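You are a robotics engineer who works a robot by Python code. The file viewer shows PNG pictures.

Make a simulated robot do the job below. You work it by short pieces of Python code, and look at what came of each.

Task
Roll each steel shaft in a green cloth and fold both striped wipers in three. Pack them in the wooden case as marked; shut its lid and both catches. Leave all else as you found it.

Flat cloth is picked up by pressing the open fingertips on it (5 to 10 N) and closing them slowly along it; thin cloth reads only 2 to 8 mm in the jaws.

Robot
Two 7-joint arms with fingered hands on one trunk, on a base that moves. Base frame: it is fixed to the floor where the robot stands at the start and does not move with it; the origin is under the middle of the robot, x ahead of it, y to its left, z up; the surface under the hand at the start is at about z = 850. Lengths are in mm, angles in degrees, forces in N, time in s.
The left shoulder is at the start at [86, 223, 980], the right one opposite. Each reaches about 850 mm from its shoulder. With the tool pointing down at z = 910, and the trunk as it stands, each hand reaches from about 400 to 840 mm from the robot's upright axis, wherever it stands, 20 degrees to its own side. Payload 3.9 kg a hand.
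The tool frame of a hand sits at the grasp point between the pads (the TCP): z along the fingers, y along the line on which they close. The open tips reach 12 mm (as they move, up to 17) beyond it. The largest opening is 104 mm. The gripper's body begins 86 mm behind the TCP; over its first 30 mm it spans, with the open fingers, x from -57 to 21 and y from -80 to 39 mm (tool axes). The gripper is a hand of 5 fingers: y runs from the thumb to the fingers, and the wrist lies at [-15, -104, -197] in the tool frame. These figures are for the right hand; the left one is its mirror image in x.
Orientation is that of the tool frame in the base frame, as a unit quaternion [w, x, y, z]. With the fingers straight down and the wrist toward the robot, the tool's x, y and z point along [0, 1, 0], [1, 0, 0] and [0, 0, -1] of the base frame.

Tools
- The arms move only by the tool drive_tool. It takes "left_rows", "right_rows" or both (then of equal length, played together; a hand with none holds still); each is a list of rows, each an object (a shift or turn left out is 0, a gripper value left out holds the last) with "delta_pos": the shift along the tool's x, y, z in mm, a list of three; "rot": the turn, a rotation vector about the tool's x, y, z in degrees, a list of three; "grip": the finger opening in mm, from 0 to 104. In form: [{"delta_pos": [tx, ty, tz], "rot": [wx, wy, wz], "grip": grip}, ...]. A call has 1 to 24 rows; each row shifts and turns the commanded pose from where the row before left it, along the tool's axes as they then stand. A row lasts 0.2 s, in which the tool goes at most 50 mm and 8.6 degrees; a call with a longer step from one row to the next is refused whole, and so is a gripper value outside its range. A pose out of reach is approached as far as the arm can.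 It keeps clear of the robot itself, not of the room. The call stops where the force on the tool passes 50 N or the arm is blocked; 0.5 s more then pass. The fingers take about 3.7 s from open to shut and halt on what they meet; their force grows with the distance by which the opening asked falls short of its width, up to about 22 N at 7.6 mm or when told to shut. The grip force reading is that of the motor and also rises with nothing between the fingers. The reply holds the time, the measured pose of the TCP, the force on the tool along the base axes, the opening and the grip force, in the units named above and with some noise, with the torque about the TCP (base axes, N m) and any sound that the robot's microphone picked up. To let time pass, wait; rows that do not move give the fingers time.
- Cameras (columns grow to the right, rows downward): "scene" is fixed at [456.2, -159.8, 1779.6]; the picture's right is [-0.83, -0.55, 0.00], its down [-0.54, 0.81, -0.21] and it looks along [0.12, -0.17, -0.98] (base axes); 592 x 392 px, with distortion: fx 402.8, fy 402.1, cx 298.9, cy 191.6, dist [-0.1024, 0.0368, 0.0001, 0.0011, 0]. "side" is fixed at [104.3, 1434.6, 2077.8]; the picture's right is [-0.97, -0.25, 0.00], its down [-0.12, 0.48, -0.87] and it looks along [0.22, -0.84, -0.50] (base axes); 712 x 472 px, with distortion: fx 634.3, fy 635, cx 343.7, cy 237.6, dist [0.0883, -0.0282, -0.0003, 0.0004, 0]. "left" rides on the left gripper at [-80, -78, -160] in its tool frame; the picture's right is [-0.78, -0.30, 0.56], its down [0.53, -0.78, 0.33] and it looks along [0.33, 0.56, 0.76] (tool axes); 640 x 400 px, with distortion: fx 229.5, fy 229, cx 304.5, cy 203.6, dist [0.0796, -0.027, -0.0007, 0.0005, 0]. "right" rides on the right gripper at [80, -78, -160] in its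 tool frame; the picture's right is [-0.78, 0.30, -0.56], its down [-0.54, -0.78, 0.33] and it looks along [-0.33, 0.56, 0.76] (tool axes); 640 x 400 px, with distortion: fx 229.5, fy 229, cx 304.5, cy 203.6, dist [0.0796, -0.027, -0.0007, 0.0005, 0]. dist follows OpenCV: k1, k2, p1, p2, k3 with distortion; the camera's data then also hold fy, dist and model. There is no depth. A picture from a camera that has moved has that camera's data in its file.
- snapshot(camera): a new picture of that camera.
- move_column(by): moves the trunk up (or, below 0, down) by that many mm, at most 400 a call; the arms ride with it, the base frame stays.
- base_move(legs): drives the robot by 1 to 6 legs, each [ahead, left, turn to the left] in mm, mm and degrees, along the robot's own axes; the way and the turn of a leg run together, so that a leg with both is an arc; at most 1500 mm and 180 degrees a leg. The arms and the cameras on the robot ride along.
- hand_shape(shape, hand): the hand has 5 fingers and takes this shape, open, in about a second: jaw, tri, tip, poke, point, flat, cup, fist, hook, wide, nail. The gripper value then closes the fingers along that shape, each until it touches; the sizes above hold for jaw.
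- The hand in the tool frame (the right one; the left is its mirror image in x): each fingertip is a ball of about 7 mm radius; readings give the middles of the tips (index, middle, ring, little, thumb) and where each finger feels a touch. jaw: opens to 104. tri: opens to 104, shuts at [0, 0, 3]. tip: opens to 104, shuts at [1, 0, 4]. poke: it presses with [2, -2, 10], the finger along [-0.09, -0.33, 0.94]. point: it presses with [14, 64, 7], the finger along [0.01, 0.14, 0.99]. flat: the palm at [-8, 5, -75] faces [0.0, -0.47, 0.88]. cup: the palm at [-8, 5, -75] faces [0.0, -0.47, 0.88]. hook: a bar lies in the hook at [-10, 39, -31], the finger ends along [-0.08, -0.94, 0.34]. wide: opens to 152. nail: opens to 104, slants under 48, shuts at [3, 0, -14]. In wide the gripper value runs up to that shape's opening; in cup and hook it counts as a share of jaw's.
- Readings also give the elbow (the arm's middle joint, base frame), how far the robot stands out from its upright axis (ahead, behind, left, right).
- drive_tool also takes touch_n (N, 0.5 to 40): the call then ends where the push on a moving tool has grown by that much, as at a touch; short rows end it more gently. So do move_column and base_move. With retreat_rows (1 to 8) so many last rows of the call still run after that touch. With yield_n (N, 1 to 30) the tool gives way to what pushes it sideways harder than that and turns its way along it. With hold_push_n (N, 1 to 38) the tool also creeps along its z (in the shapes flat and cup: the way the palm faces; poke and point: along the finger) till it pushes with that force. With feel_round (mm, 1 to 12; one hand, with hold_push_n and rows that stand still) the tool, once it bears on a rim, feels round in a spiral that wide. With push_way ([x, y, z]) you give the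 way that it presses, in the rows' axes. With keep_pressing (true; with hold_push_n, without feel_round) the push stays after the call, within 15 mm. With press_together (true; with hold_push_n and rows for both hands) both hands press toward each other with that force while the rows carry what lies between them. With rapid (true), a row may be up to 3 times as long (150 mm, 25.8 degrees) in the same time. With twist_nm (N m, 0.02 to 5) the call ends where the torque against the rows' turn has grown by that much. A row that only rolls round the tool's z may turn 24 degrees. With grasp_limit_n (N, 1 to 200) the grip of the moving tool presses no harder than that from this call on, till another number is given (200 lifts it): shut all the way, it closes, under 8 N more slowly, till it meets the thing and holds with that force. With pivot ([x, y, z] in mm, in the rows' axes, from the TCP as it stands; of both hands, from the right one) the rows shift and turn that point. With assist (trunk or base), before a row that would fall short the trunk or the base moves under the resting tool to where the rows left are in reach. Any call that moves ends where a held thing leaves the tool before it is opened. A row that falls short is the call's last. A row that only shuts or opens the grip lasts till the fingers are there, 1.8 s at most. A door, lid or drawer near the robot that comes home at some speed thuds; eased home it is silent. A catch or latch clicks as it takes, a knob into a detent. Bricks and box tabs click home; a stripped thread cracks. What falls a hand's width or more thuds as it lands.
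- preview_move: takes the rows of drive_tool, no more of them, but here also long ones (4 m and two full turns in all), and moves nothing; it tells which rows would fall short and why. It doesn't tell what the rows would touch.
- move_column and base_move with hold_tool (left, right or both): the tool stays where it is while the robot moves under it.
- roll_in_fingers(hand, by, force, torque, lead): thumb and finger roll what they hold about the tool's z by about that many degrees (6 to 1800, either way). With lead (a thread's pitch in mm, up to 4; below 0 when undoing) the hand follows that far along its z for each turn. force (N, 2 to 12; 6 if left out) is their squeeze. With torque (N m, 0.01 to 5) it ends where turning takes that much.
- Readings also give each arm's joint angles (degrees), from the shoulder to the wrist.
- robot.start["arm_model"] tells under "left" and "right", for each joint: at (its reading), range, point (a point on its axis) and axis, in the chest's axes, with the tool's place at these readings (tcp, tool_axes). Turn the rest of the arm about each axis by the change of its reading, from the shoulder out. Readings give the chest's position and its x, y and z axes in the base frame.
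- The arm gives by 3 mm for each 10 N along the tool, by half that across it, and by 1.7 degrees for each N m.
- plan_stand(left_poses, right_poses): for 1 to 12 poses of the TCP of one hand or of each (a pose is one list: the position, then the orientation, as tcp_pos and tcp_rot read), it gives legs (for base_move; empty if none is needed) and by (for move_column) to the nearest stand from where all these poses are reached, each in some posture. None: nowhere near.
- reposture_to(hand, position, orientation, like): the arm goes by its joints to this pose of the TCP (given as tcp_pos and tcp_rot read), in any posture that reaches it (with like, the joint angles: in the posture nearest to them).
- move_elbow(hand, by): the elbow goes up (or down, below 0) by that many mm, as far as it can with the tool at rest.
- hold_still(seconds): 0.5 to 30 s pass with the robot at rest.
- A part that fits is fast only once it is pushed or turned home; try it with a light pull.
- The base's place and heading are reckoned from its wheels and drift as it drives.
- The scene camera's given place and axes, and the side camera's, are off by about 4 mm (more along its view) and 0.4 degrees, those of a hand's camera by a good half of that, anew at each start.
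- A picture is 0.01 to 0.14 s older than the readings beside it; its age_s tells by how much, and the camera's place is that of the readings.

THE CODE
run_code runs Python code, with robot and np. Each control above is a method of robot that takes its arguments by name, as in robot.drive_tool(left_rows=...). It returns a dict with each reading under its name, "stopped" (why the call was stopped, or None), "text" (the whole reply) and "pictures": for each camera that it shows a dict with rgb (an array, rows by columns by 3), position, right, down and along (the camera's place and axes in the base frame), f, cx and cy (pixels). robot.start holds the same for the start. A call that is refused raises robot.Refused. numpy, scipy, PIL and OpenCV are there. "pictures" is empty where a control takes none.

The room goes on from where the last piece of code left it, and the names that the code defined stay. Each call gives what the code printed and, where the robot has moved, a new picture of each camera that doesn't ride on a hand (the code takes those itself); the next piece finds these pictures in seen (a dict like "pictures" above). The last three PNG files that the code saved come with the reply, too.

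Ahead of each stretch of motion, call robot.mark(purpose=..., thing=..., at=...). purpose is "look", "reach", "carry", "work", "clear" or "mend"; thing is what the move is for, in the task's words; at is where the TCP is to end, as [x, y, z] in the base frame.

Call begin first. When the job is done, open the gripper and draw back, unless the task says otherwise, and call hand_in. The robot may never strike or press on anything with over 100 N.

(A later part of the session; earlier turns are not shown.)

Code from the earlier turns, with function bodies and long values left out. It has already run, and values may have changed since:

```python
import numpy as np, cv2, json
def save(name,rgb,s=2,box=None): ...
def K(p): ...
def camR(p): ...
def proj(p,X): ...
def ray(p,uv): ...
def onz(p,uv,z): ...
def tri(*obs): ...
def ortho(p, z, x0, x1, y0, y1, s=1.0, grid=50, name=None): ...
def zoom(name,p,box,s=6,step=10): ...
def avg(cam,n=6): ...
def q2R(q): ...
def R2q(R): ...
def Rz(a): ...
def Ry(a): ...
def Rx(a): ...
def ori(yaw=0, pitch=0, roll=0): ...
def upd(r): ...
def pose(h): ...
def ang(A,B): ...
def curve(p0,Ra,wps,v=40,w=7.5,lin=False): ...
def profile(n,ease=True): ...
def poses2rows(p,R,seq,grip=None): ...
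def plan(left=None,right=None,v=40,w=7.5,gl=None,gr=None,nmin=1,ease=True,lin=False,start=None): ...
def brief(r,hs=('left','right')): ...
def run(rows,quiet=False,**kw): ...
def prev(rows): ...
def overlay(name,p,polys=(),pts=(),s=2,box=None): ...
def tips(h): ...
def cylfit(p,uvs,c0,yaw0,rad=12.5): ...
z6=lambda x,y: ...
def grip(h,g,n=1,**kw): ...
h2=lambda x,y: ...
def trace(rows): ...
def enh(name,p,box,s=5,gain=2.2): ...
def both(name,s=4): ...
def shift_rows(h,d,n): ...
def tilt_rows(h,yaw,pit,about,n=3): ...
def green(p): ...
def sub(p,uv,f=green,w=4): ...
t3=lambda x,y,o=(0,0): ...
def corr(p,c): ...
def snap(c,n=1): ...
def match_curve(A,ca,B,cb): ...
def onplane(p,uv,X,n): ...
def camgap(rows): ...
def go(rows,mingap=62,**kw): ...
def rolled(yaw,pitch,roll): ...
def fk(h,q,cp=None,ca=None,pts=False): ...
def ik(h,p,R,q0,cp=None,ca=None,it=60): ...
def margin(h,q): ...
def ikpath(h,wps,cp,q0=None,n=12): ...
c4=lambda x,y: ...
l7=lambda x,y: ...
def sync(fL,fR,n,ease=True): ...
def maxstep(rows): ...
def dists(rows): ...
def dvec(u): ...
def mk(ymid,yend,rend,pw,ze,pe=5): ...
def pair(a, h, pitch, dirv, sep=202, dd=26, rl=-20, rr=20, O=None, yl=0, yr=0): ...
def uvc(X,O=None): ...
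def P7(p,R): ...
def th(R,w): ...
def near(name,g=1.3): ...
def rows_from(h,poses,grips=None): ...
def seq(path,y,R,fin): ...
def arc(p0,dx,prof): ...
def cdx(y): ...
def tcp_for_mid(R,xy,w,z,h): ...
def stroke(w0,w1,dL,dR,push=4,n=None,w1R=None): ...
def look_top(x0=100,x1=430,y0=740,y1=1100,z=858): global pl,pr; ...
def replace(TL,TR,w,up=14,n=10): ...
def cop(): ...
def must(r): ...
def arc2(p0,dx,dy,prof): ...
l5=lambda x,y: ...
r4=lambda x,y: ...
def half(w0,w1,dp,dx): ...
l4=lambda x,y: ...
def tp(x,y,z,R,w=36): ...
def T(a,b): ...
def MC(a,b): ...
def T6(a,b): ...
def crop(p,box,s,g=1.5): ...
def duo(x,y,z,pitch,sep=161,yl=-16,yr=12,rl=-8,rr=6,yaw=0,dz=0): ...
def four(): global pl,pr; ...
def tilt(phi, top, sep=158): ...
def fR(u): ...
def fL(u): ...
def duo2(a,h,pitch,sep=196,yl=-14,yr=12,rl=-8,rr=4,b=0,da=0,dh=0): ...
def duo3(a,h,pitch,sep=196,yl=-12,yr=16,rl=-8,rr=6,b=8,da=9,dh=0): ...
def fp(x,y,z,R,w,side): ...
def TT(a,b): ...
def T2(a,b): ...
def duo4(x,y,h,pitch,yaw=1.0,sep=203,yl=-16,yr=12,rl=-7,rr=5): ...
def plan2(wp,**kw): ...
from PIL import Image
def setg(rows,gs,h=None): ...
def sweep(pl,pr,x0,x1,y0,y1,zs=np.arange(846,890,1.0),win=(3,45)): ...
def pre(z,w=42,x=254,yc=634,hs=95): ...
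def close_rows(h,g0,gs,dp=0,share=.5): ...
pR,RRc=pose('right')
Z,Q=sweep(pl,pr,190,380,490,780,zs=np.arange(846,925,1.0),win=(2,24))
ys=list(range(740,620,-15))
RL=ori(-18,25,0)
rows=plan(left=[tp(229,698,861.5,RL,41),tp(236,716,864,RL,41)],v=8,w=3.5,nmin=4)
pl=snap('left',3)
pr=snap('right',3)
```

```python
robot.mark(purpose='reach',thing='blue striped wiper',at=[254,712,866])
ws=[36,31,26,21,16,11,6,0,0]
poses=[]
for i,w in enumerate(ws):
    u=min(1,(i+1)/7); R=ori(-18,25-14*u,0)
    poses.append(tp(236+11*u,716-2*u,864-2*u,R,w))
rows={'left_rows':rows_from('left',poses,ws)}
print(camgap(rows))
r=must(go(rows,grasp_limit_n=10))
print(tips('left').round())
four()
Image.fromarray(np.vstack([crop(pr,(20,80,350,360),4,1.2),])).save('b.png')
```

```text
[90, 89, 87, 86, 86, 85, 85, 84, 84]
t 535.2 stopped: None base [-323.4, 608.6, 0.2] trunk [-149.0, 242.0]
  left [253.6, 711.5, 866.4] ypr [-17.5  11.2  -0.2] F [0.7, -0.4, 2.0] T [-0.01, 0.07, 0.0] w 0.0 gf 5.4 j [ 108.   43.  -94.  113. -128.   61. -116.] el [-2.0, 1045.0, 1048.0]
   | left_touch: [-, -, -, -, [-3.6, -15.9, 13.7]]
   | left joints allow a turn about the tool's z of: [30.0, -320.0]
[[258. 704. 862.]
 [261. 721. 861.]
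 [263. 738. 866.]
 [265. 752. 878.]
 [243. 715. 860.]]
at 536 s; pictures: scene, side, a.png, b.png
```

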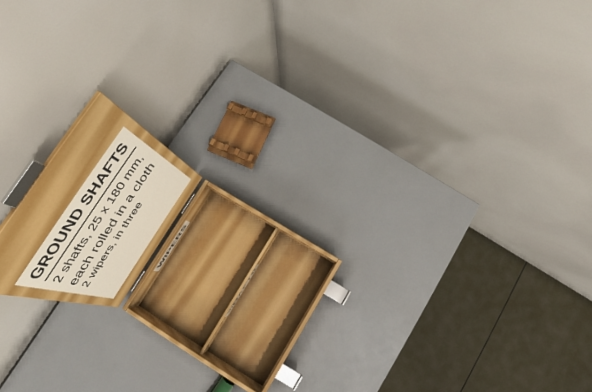

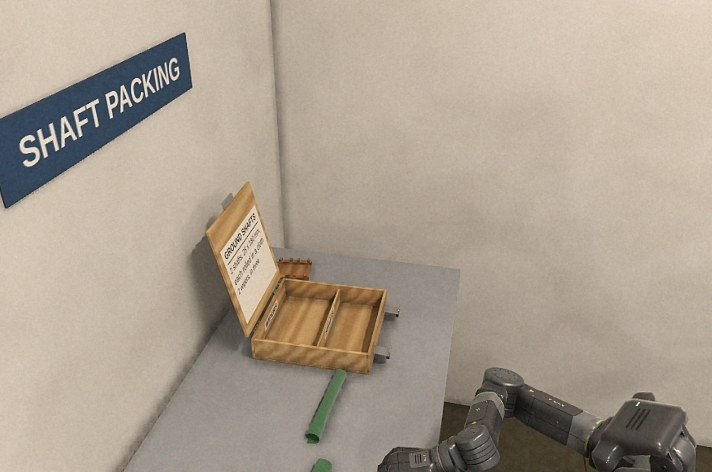

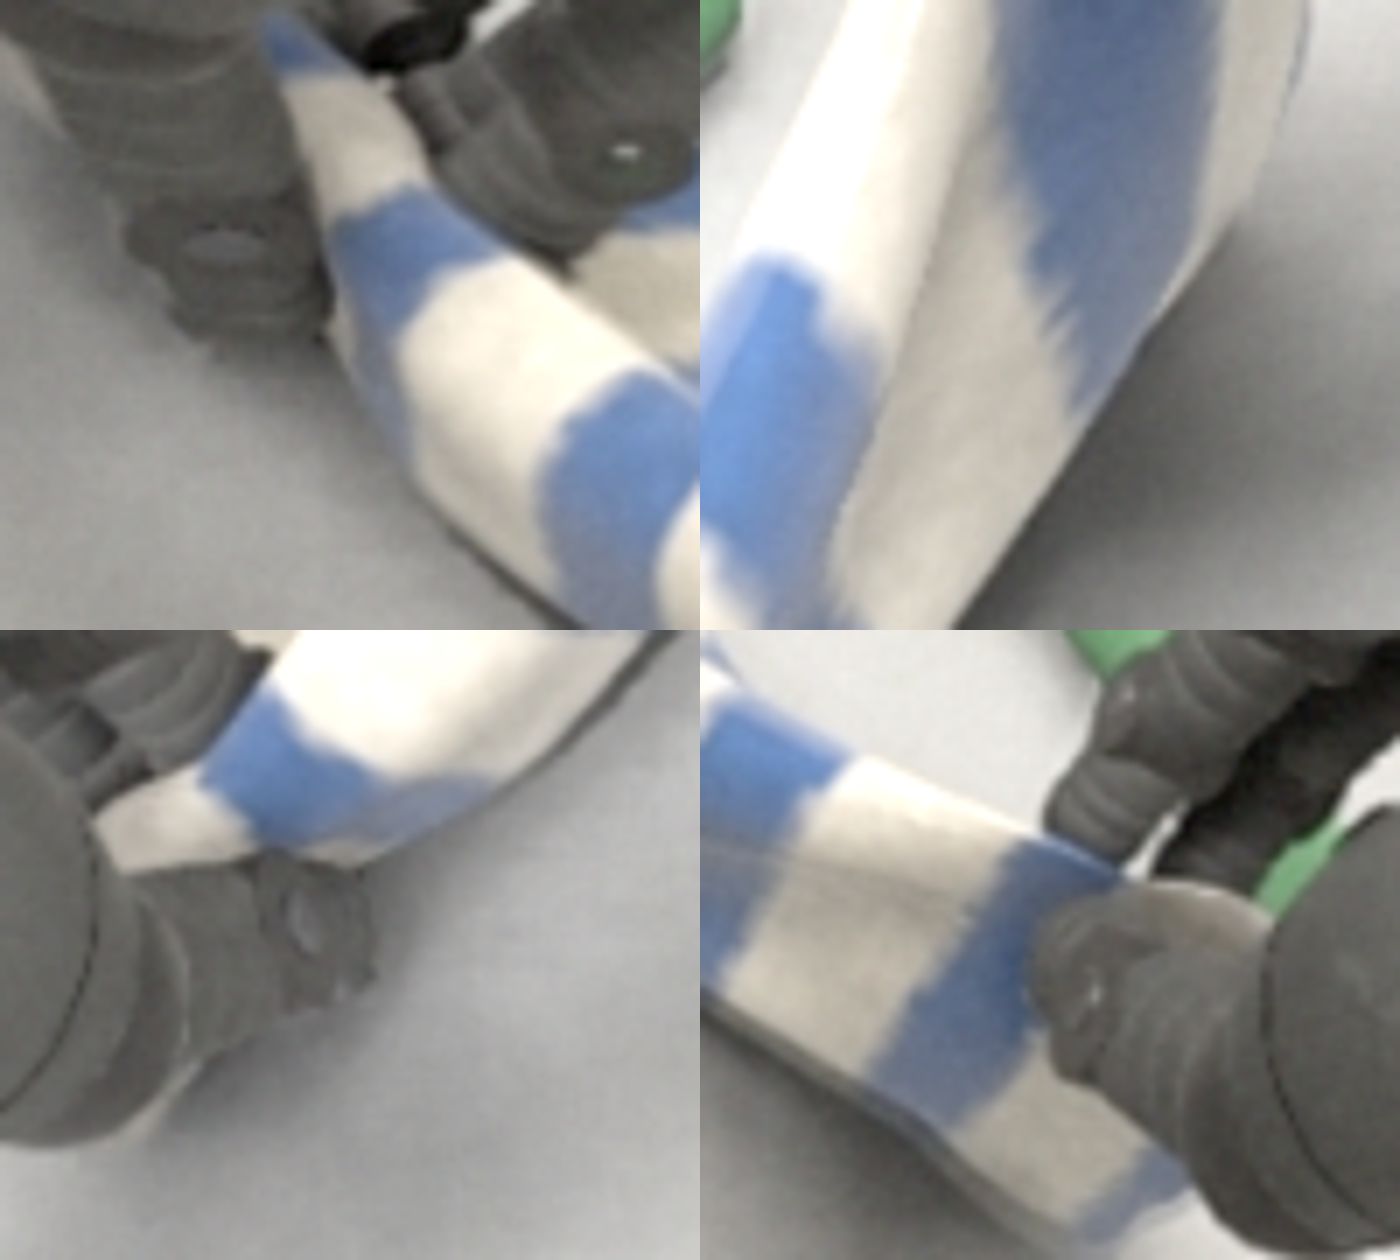

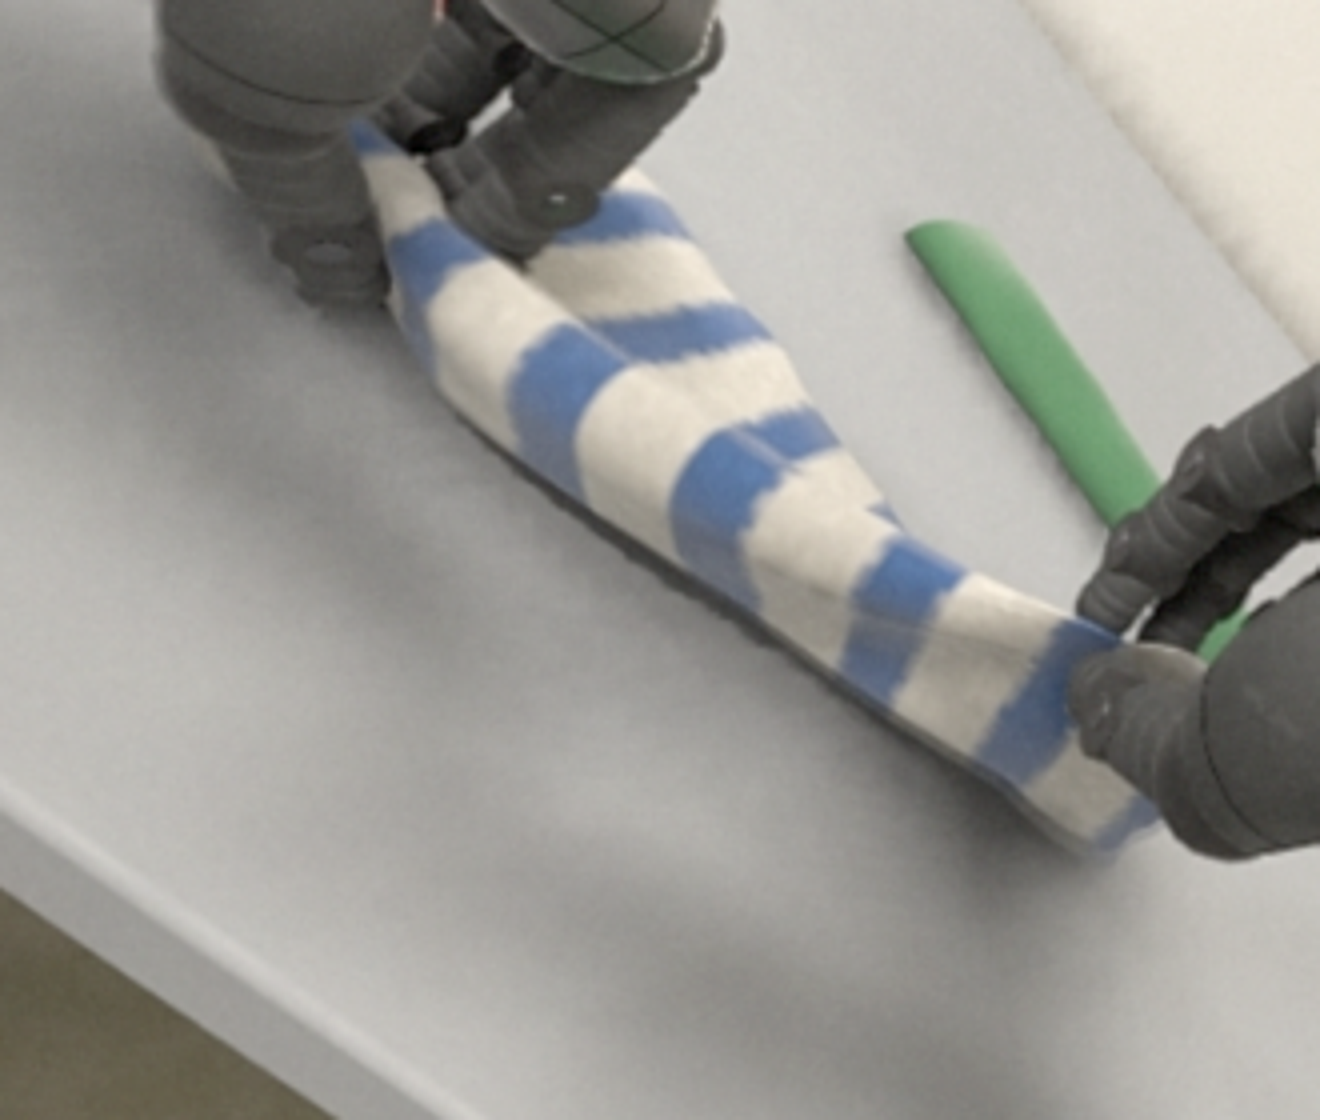

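```python
robot.mark(purpose='carry',thing='blue striped wiper',at=[250,722,935])
pR,RRc=pose('right')
rows=plan(left=[([251,719,895],ori(-18,13,0)),([252,722,936],ori(-18,15,2))],right=[([245,548,955],ori(18,16,-4))],v=14,w=3.5,nmin=4)
print(camgap(rows))
r=must(go(rows))
pl=snap('left',3); pr=snap('right',3)
Image.fromarray(np.vstack([crop(pl,(240,40,570,360),3,1.2),])).save('a.png')
Image.fromarray(np.vstack([crop(pr,(20,40,350,360),3,1.2),])).save('b.png')
```

```text
[84, 84, 84, 82, 81, 80, 80]
t 537.6 stopped: None base [-323.4, 608.6, 0.2] trunk [-149.0, 242.0]
  left [252.3, 722.3, 934.9] ypr [-18.3  14.6   2. ] F [0.3, 0.0, -0.8] T [-0.03, -0.03, 0.01] w 0.0 gf 10.0 j [ 116.   45.  -92.  114. -122.   64. -120.] el [-15.0, 1053.0, 1081.0]
  right [245.1, 548.2, 955.0] ypr [18.1 16.5 -4.2] F [0.6, 0.3, -0.5] T [-0.01, 0.01, -0.01] w 9.9 gf 10.4 j [ 96.  33. -64. 115.  46. -87.  54.] el [33.0, 226.0, 1000.0]
   | left joints allow a turn about the tool's z of: [30.0, -320.0]
   | right joints allow a turn about the tool's z of: [150.0, -210.0]
at 538 s; pictures: scene, side, a.png, b.png
```

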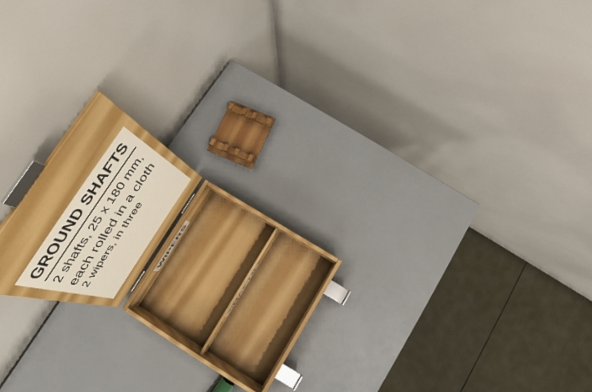

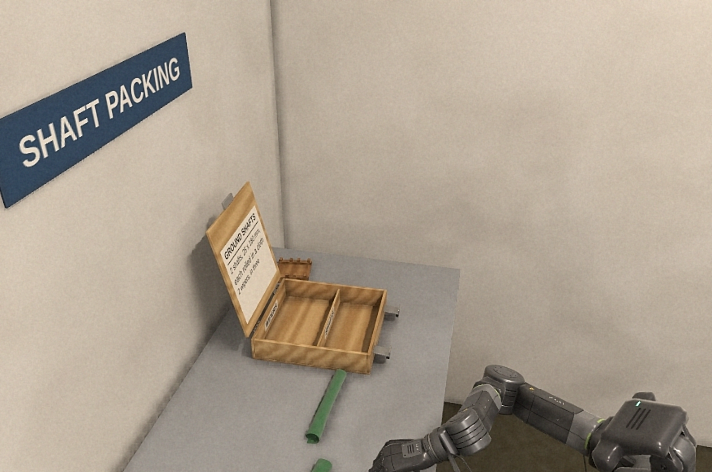

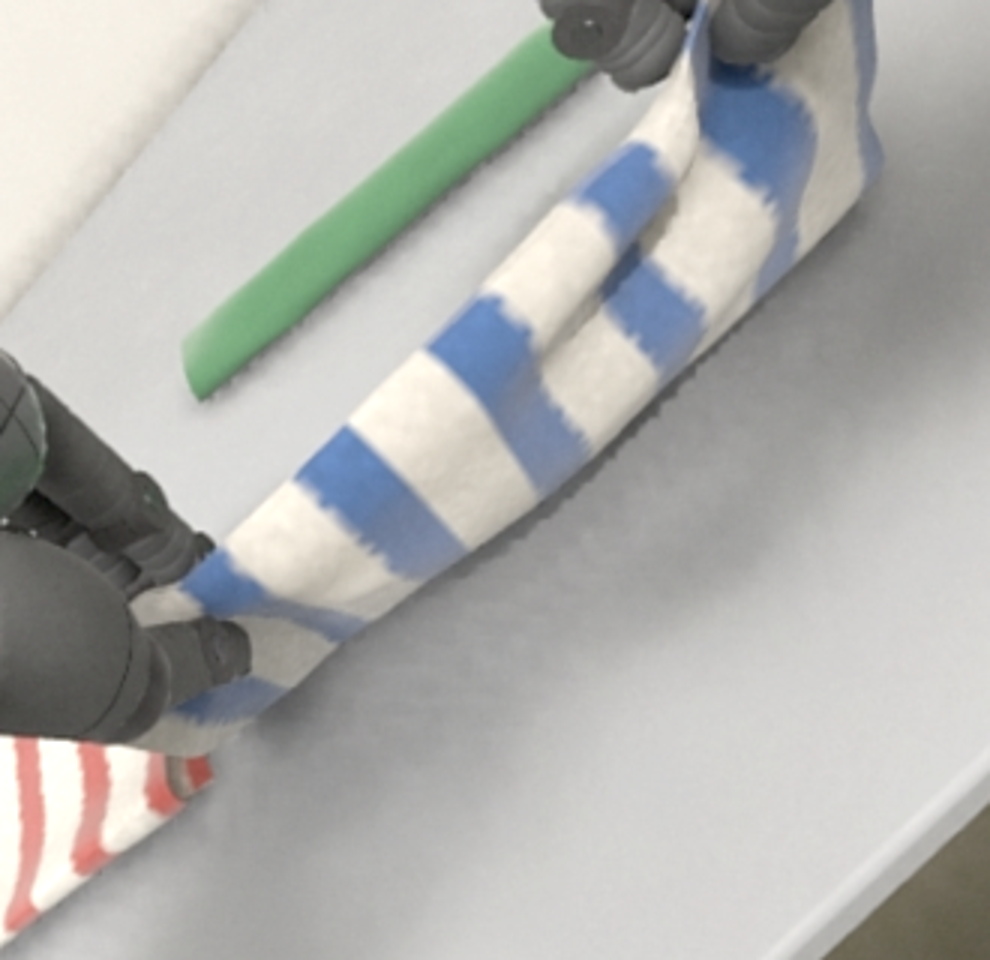

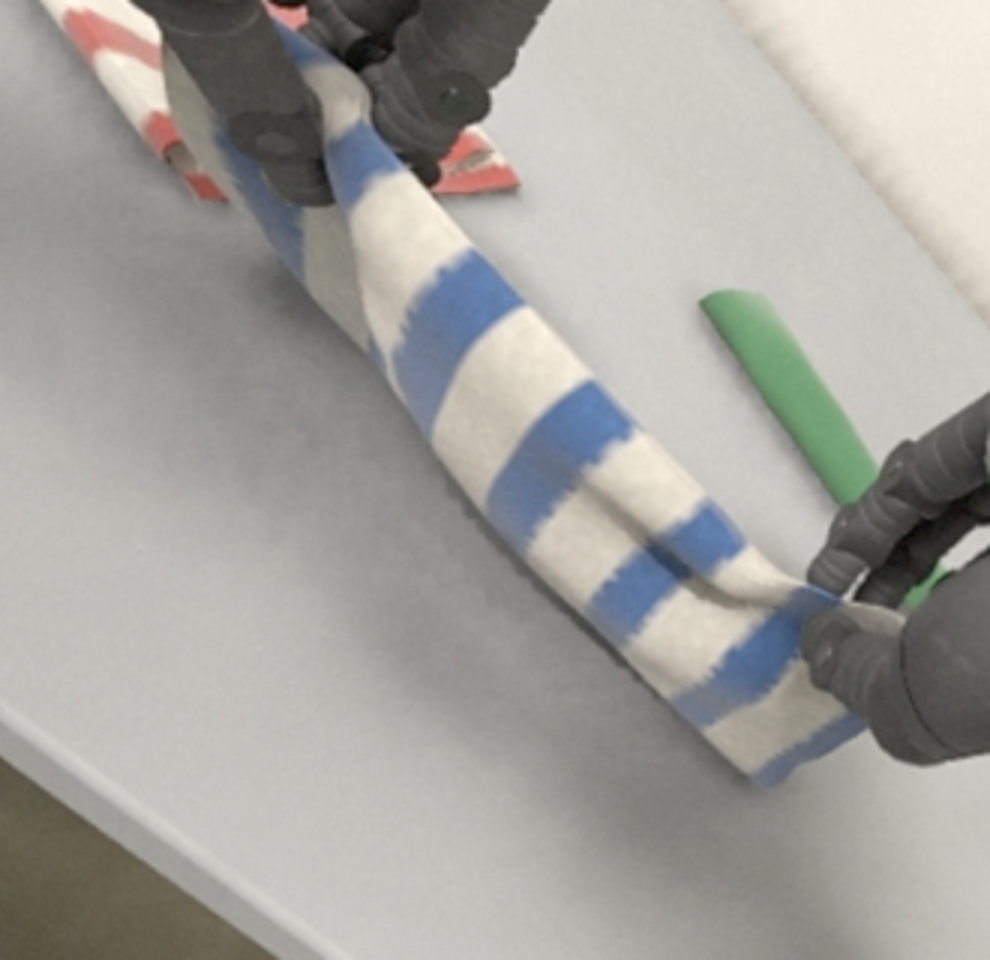

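```python
robot.mark(purpose='carry',thing='blue striped wiper',at=[290,722,1062])
rows=plan(left=[([262,722,985],ori(-18,14,2)),([290,722,1062],ori(-18,12,2))],right=[([258,548,1005],ori(18,14,-3)),([288,548,1082],ori(18,12,-2))],v=18,w=3.5,nmin=4)
print(camgap(rows))
r=must(go(rows))
pl=snap('left',3); pr=snap('right',3)
Image.fromarray(np.vstack([crop(pl,(240,40,570,360),3,1.2),])).save('a.png')
Image.fromarray(np.vstack([crop(pr,(20,40,350,360),3,1.2),])).save('b.png')
```

```text
[80, 80, 80, 81, 81, 81, 81, 81, 81, 81]
t 540.2 stopped: None base [-323.4, 608.6, 0.2] trunk [-149.0, 242.0]
  left [289.5, 722.1, 1062.4] ypr [-17.8  12.4   1.9] F [0.5, -0.2, -0.6] T [0.01, 0.02, 0.02] w 0.0 gf 10.5 j [ 125.   36.  -85.   94. -104.   71. -137.] el [-4.0, 1016.0, 1138.0]
  right [288.7, 548.2, 1082.0] ypr [18.  12.  -1.9] F [0.5, 0.4, -0.4] T [-0.02, 0.03, 0.0] w 9.9 gf 10.5 j [110.  24. -58.  89.  61. -90.  39.] el [49.0, 271.0, 1080.0]
   | left joints allow a turn about the tool's z of: [20.0, -130.0]
   | right joints allow a turn about the tool's z of: [110.0, -100.0]
at 541 s; pictures: scene, side, a.png, b.png
```

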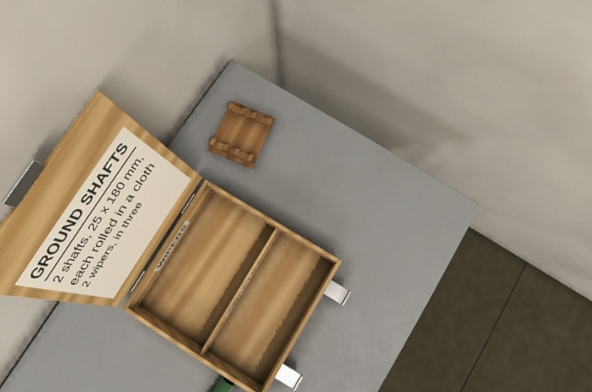

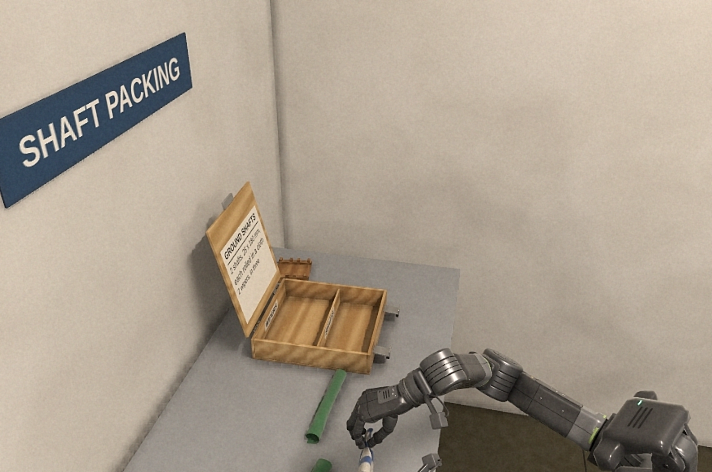

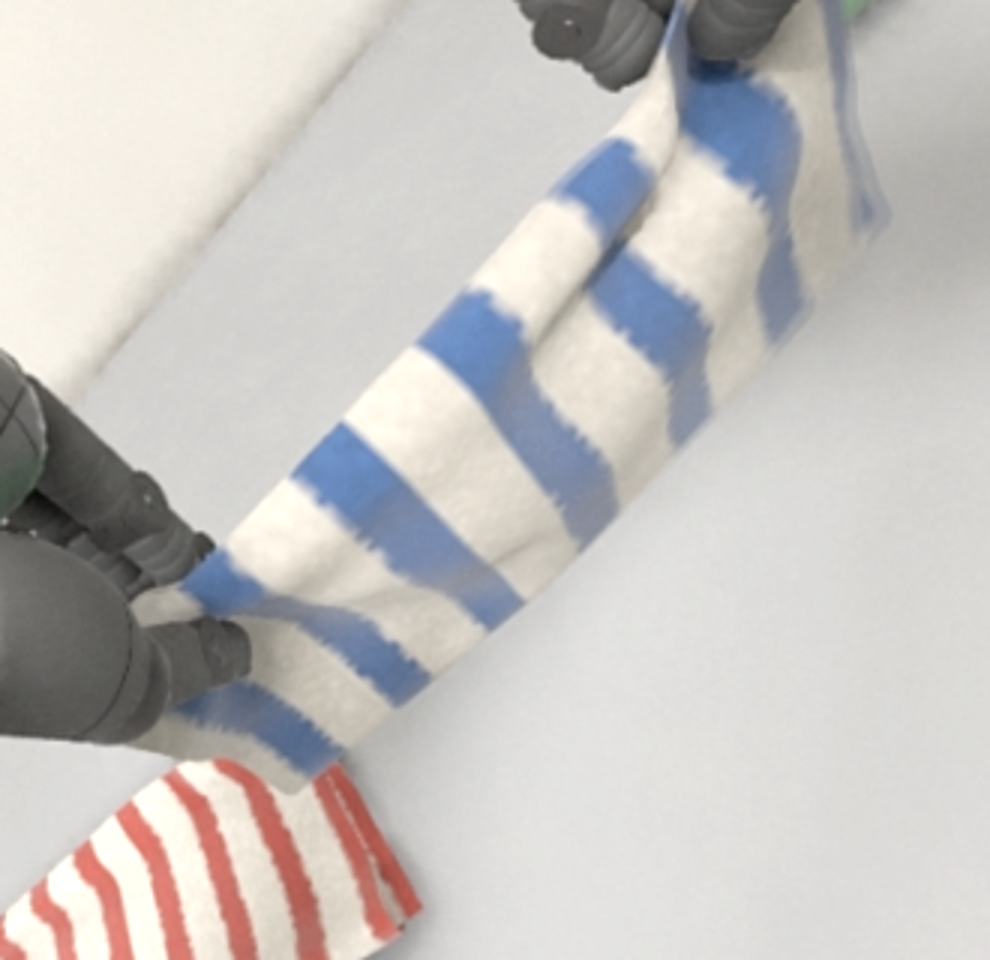

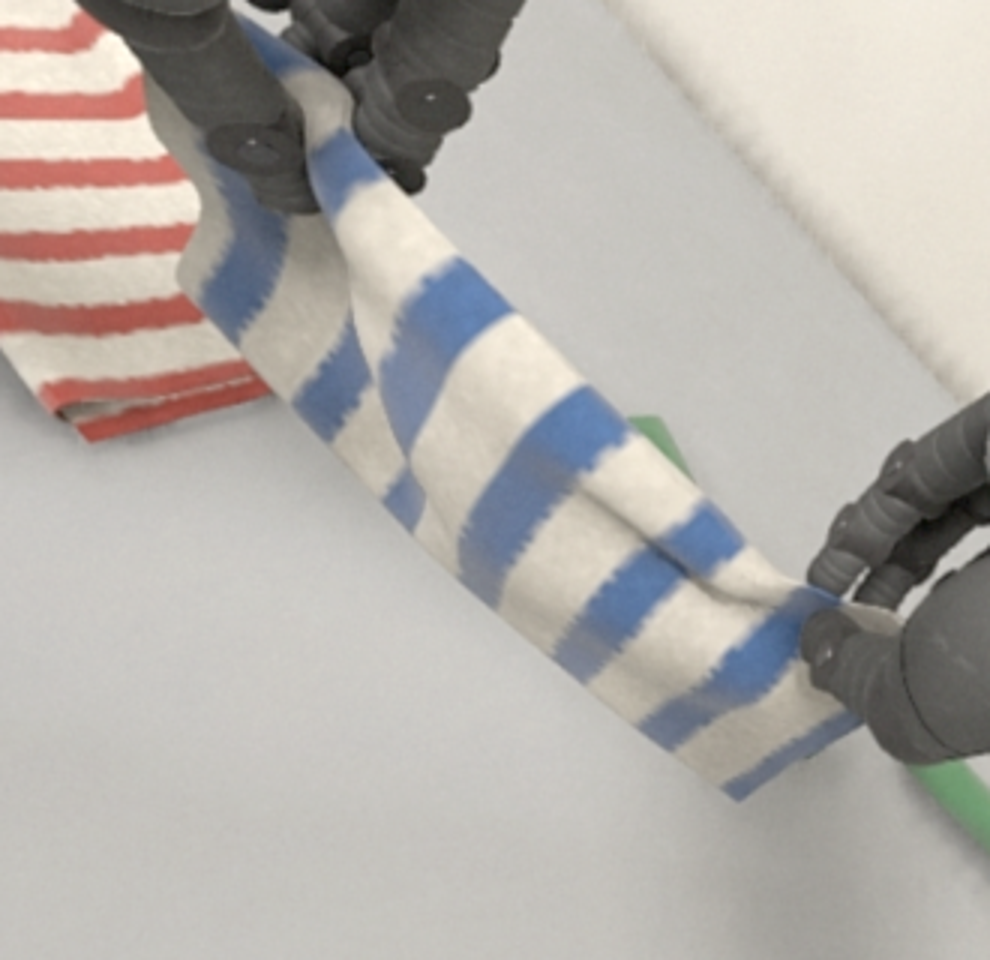

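```python
robot.mark(purpose='carry',thing='blue striped wiper',at=[535,30,1062])
r=upd(robot.base_move(legs=[[232,-700,2.8]])); brief(r)
pl=snap('left',2); pr=snap('right',2); sc=snap('scene',3); sd=snap('side',3)
Image.fromarray(np.vstack([np.asarray(pl['rgb']).astype(np.uint8),np.asarray(pr['rgb']).astype(np.uint8)])).resize((1280,1600),Image.LANCZOS).save('a.png')
Image.fromarray(crop(sd,(200,170,450,400),5,1.1)).save('b.png')
```

```text
t 545.6 stopped: None base [-74.5, -64.3, 2.9] trunk [-153.0, 239.0]
  left [531.7, 77.9, 1062.2] ypr [-15.1  12.1   2. ] F [0.2, -0.2, -0.5] T [0.02, 0.0, 0.03] w 0.0 gf 10.3 j [ 125.   36.  -85.   93. -104.   72. -137.] el [225.0, 356.0, 1138.0]
  right [539.5, -95.7, 1081.8] ypr [20.7 11.6 -1.9] F [0.5, -0.1, -0.3] T [0.02, 0.03, 0.03] w 9.9 gf 9.9 j [110.  24. -58.  89.  61. -91.  39.] el [313.0, -383.0, 1081.0]
at 546 s; pictures: scene, side, a.png, b.png
```

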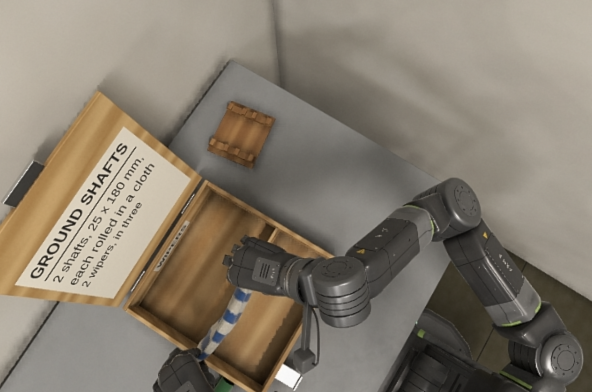

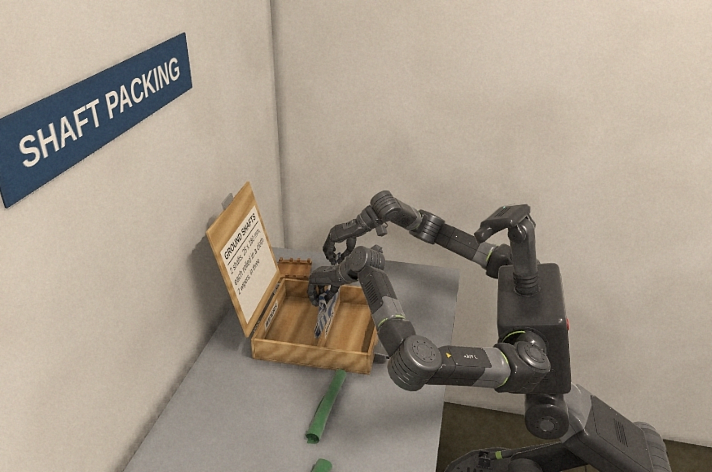

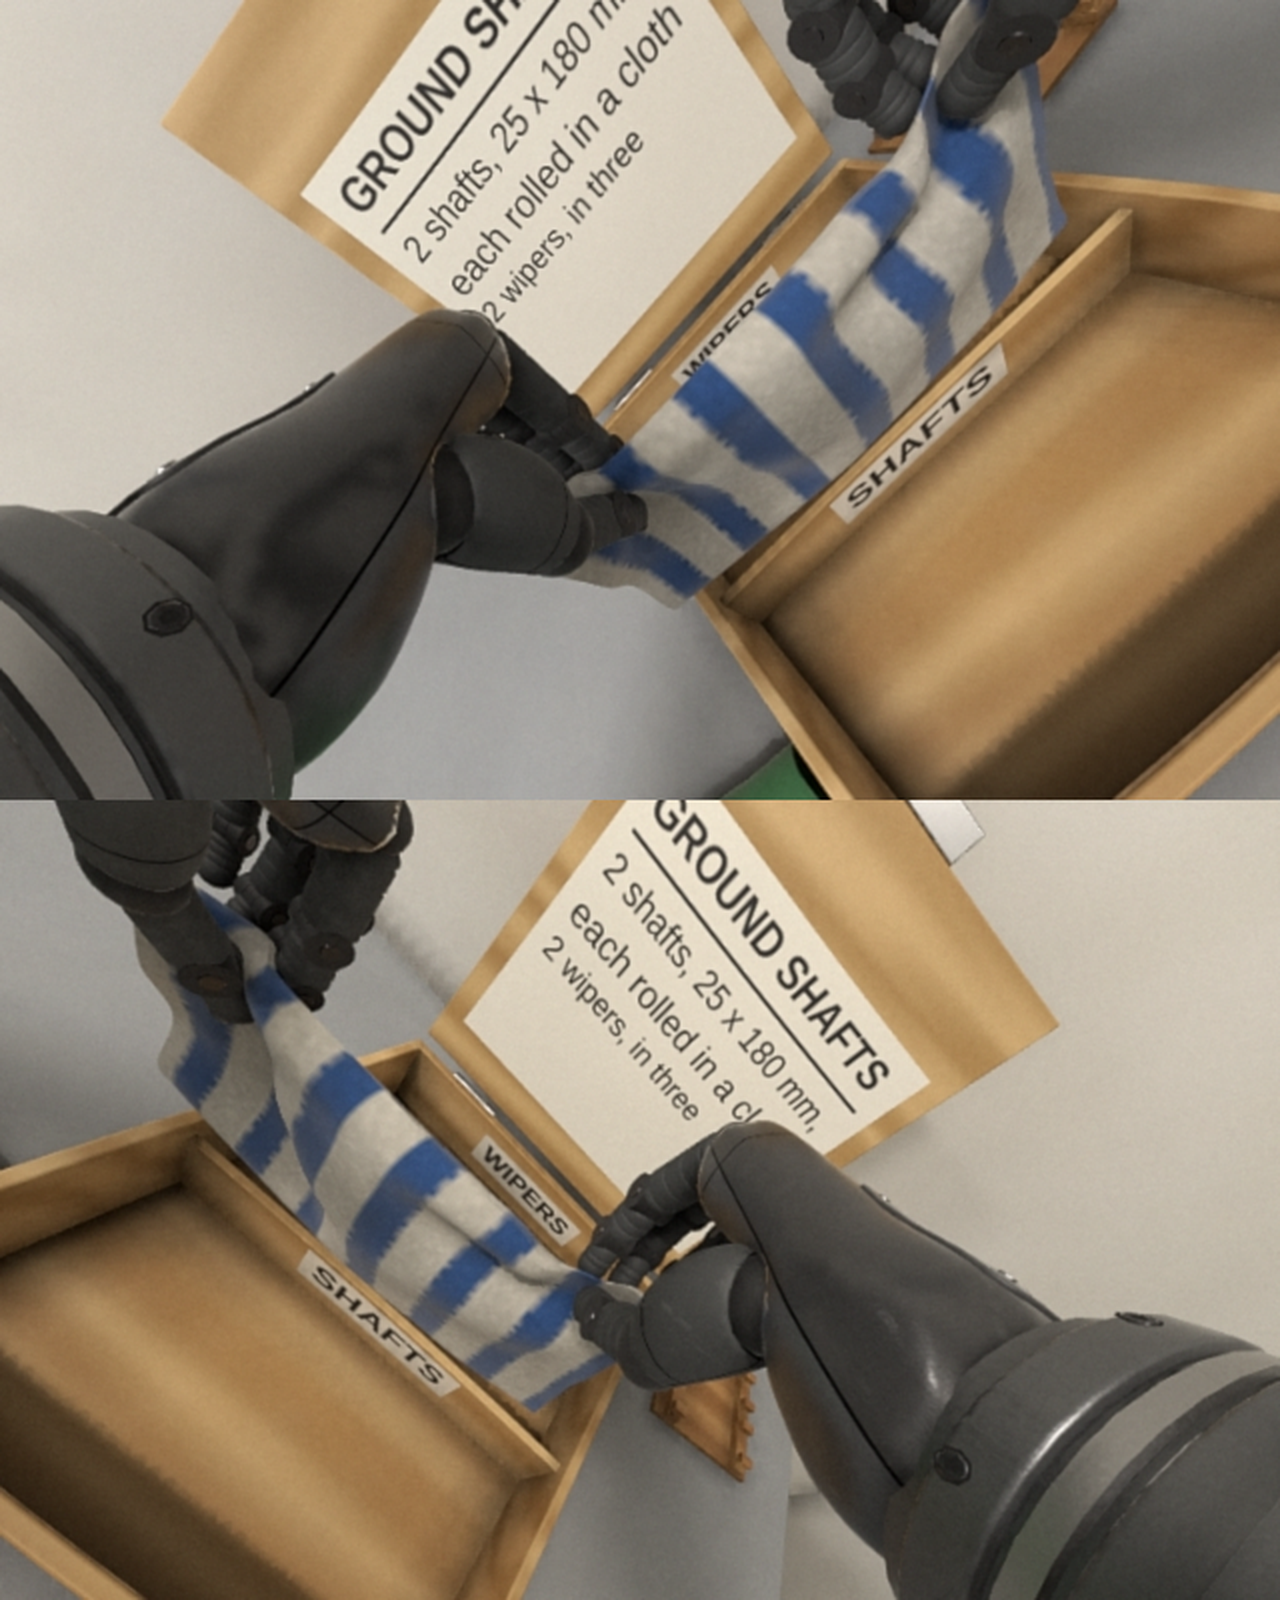

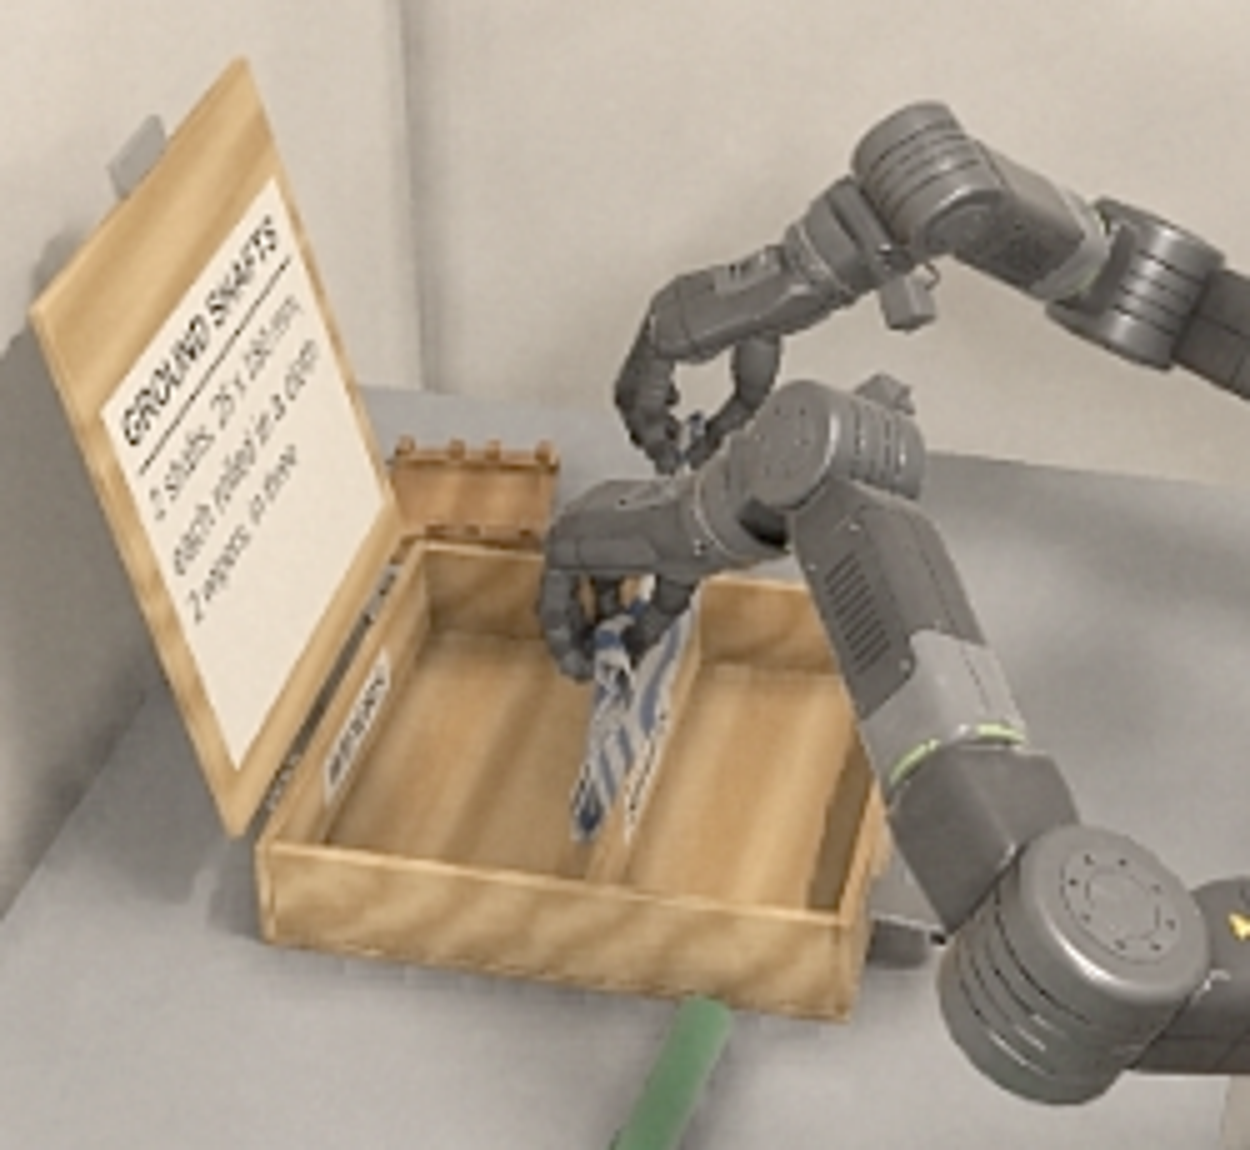

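```python
def T2x(a,b): 
    return tri(pl,((a[0]+.5)/2-.5,(a[1]+.5)/2-.5),pr,((b[0]+.5)/2-.5,(b[1]-800+.5)/2-.5))
try:
  for n,a,b in [('div top R',(1131,210),(553,1471)),('div bot R',(1133,268),(520,1482)),('div top L',(728,598),(190,1147)),('div bot L',(762,622),(182,1183)),('lab TL',(830,505),(310,1251)),('lab BL',(846,522),(299,1270)),('lab TR',(1001,345),(459,1385)),('lab BR',(1007,374),(441,1397))]:
    print(n,T2x(a,b))
except Exception as e: print(e)
a=ortho(pl,920,360,780,-260,160,1.6,grid=25); b=ortho(pr,920,360,780,-260,160,1.6,grid=25)
Image.fromarray(np.hstack([a,b])).save('c.png')
```

```text
too many values to unpack (expected 2)
at 546 s; pictures: c.png
```

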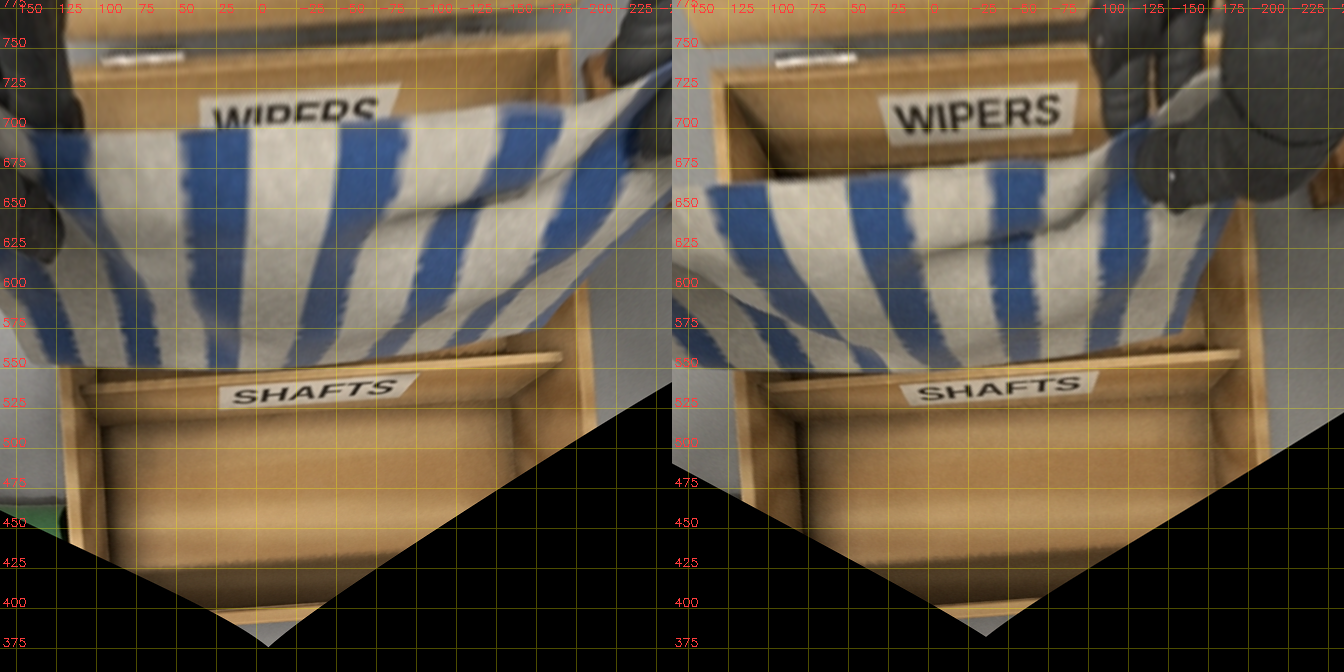

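```python
def T2x(a,b): 
    return tri((pl,((a[0]+.5)/2-.5,(a[1]+.5)/2-.5)),(pr,((b[0]+.5)/2-.5,(b[1]-800+.5)/2-.5)))
for n,a,b in [('div top R',(1131,210),(553,1471)),('div bot R',(1133,268),(520,1482)),('div top L',(728,598),(190,1147)),('div bot L',(762,622),(182,1183)),('lab TL',(830,505),(310,1251)),('lab BL',(846,522),(299,1270)),('lab TR',(1001,345),(459,1385)),('lab BR',(1007,374),(441,1397)),
   ('cloth BL',(682,607),(160,1071)),('cloth BR',(1067,222),(530,1411)),('s1',(762,540),(258,1176)),('s2',(823,480),(312,1231)),('s3',(890,420),(372,1290)),('s4',(953,353),(433,1336)),('s5',(1017,282),(487,1372))]:
    print(n,T2x(a,b))
for z in(916,920,924):
  print(z,'BL outer',onz(pr,(210,121),z).round(1),'BR outer',onz(pl,(420,79.3),z).round(1))
print('lid TL',ray(pl,(81,62)),'lid TR',ray(pr,(529,112)))
```

```text
div top R (array([ 558.4, -195.3,  913.9]), array([0.1, 0.1]))
div bot R (array([ 560.6, -201. ,  859.4]), array([0.6, 0.6]))
div top L (array([540.5, 108.9, 905.6]), array([2.1, 2.1]))
div bot L (array([542.3, 115. , 848.1]), array([0.4, 0.4]))
lab TL (array([549.1,  22.2, 897. ]), array([0.1, 0.1]))
lab BL (array([550.8,  22.8, 861.4]), array([0., 0.]))
lab TR (array([ 554.5, -108.6,  903.8]), array([0.9, 0.9]))
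lab BR (array([ 557.8, -111.1,  864.7]), array([0.9, 0.9]))
cloth BL (array([525.4, 115.4, 970. ]), array([0.7, 0.7]))
cloth BR (array([ 540.9, -137.1,  975. ]), array([0.2, 0.2]))
s1 (array([540. ,  64. , 936.9]), array([0.1, 0.1]))
s2 (array([529.6,  15.9, 960.7]), array([0.8, 0.8]))
s3 (array([531. , -27.7, 960.2]), array([0.7, 0.7]))
s4 (array([534.9, -68.8, 964.3]), array([0.1, 0.1]))
s5 (array([ 534.5, -102.9,  978.3]), array([1.5, 1.5]))
916 BL outer [738.2 134.9 916. ] BR outer [ 766.1 -198.   916. ]
920 BL outer [733.8 132.4 920. ] BR outer [ 760.9 -194.8  920. ]
924 BL outer [729.5 129.9 924. ] BR outer [ 755.8 -191.6  924. ]
lid TL [0.9515213  0.26248511 0.16033961] lid TR [ 0.95374021 -0.28337285  0.10039639]
at 546 s; pictures: none, as the robot has not moved
```

```python
C0=np.array([557,-42,0.]); CY=3.4; FL=859
def cs(u,v,h): return C0+Rz(CY)@np.array([u,v,0])+[0,0,FL+h]
def uvh(p): 
    q=Rz(-CY)@(np.array(p,float)-C0); return np.round([q[0],q[1],q[2]-FL],1)
def cpair(uL,hL,uR,hR,pitch,v0=0,hs=87,yw=18,ro=2): return (cs(uL,v0+hs,hL),ori(CY-yw,pitch,ro)),(cs(uR,v0-hs,hR),ori(CY+yw,pitch,-ro))
wp=[cpair(90,178,90,196,14),cpair(160,135,160,152,16),cpair(168,108,168,125,16)]
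rows=plan2(wp,v=20,w=3)
print(camgap(rows),len(rows['left_rows']))
robot.mark(purpose='carry',thing='blue striped wiper',at=[float(x) for x in wp[-1][0][0]])
r=must(go(rows))
r=upd(robot.hold_still(seconds=0.5))
pl=snap('left',2); pr=snap('right',2); sd=snap('side',3)
Image.fromarray(np.vstack([crop(pl,(220,20,600,360),3,1.2)])).save('a.png')
Image.fromarray(np.vstack([crop(pr,(0,20,380,360),3,1.2)])).save('c.png')
Image.fromarray(crop(sd,(220,230,400,390),6,1.1)).save('b.png')
```

```text
[80, 81, 81, 82, 82, 82, 83, 84, 84, 85, 85, 86, 86, 86] 14
t 548.9 stopped: None base [-74.5, -64.4, 3.0] trunk [-153.0, 239.0]
  left [719.7, 55.0, 967.3] ypr [-14.7  15.8   2.2] F [0.3, 0.2, -0.5] T [-0.04, 0.0, -0.01] w 0.0 gf 9.9 j [ 111.   12.  -86.   44. -106.   50. -160.] el [299.0, 231.0, 1078.0]
  right [730.7, -119.1, 984.6] ypr [21.4 16.1 -1.7] F [0.8, 0.2, -0.1] T [-0.01, 0.08, 0.03] w 9.9 gf 9.5 j [103.  12. -60.  44.  58. -59.  10.] el [332.0, -314.0, 1045.0]
   | left joints allow a turn about the tool's z of: [0.0, -50.0]
   | right joints allow a turn about the tool's z of: [60.0, -20.0]
at 550 s; pictures: scene, side, a.png, c.png, b.png
```

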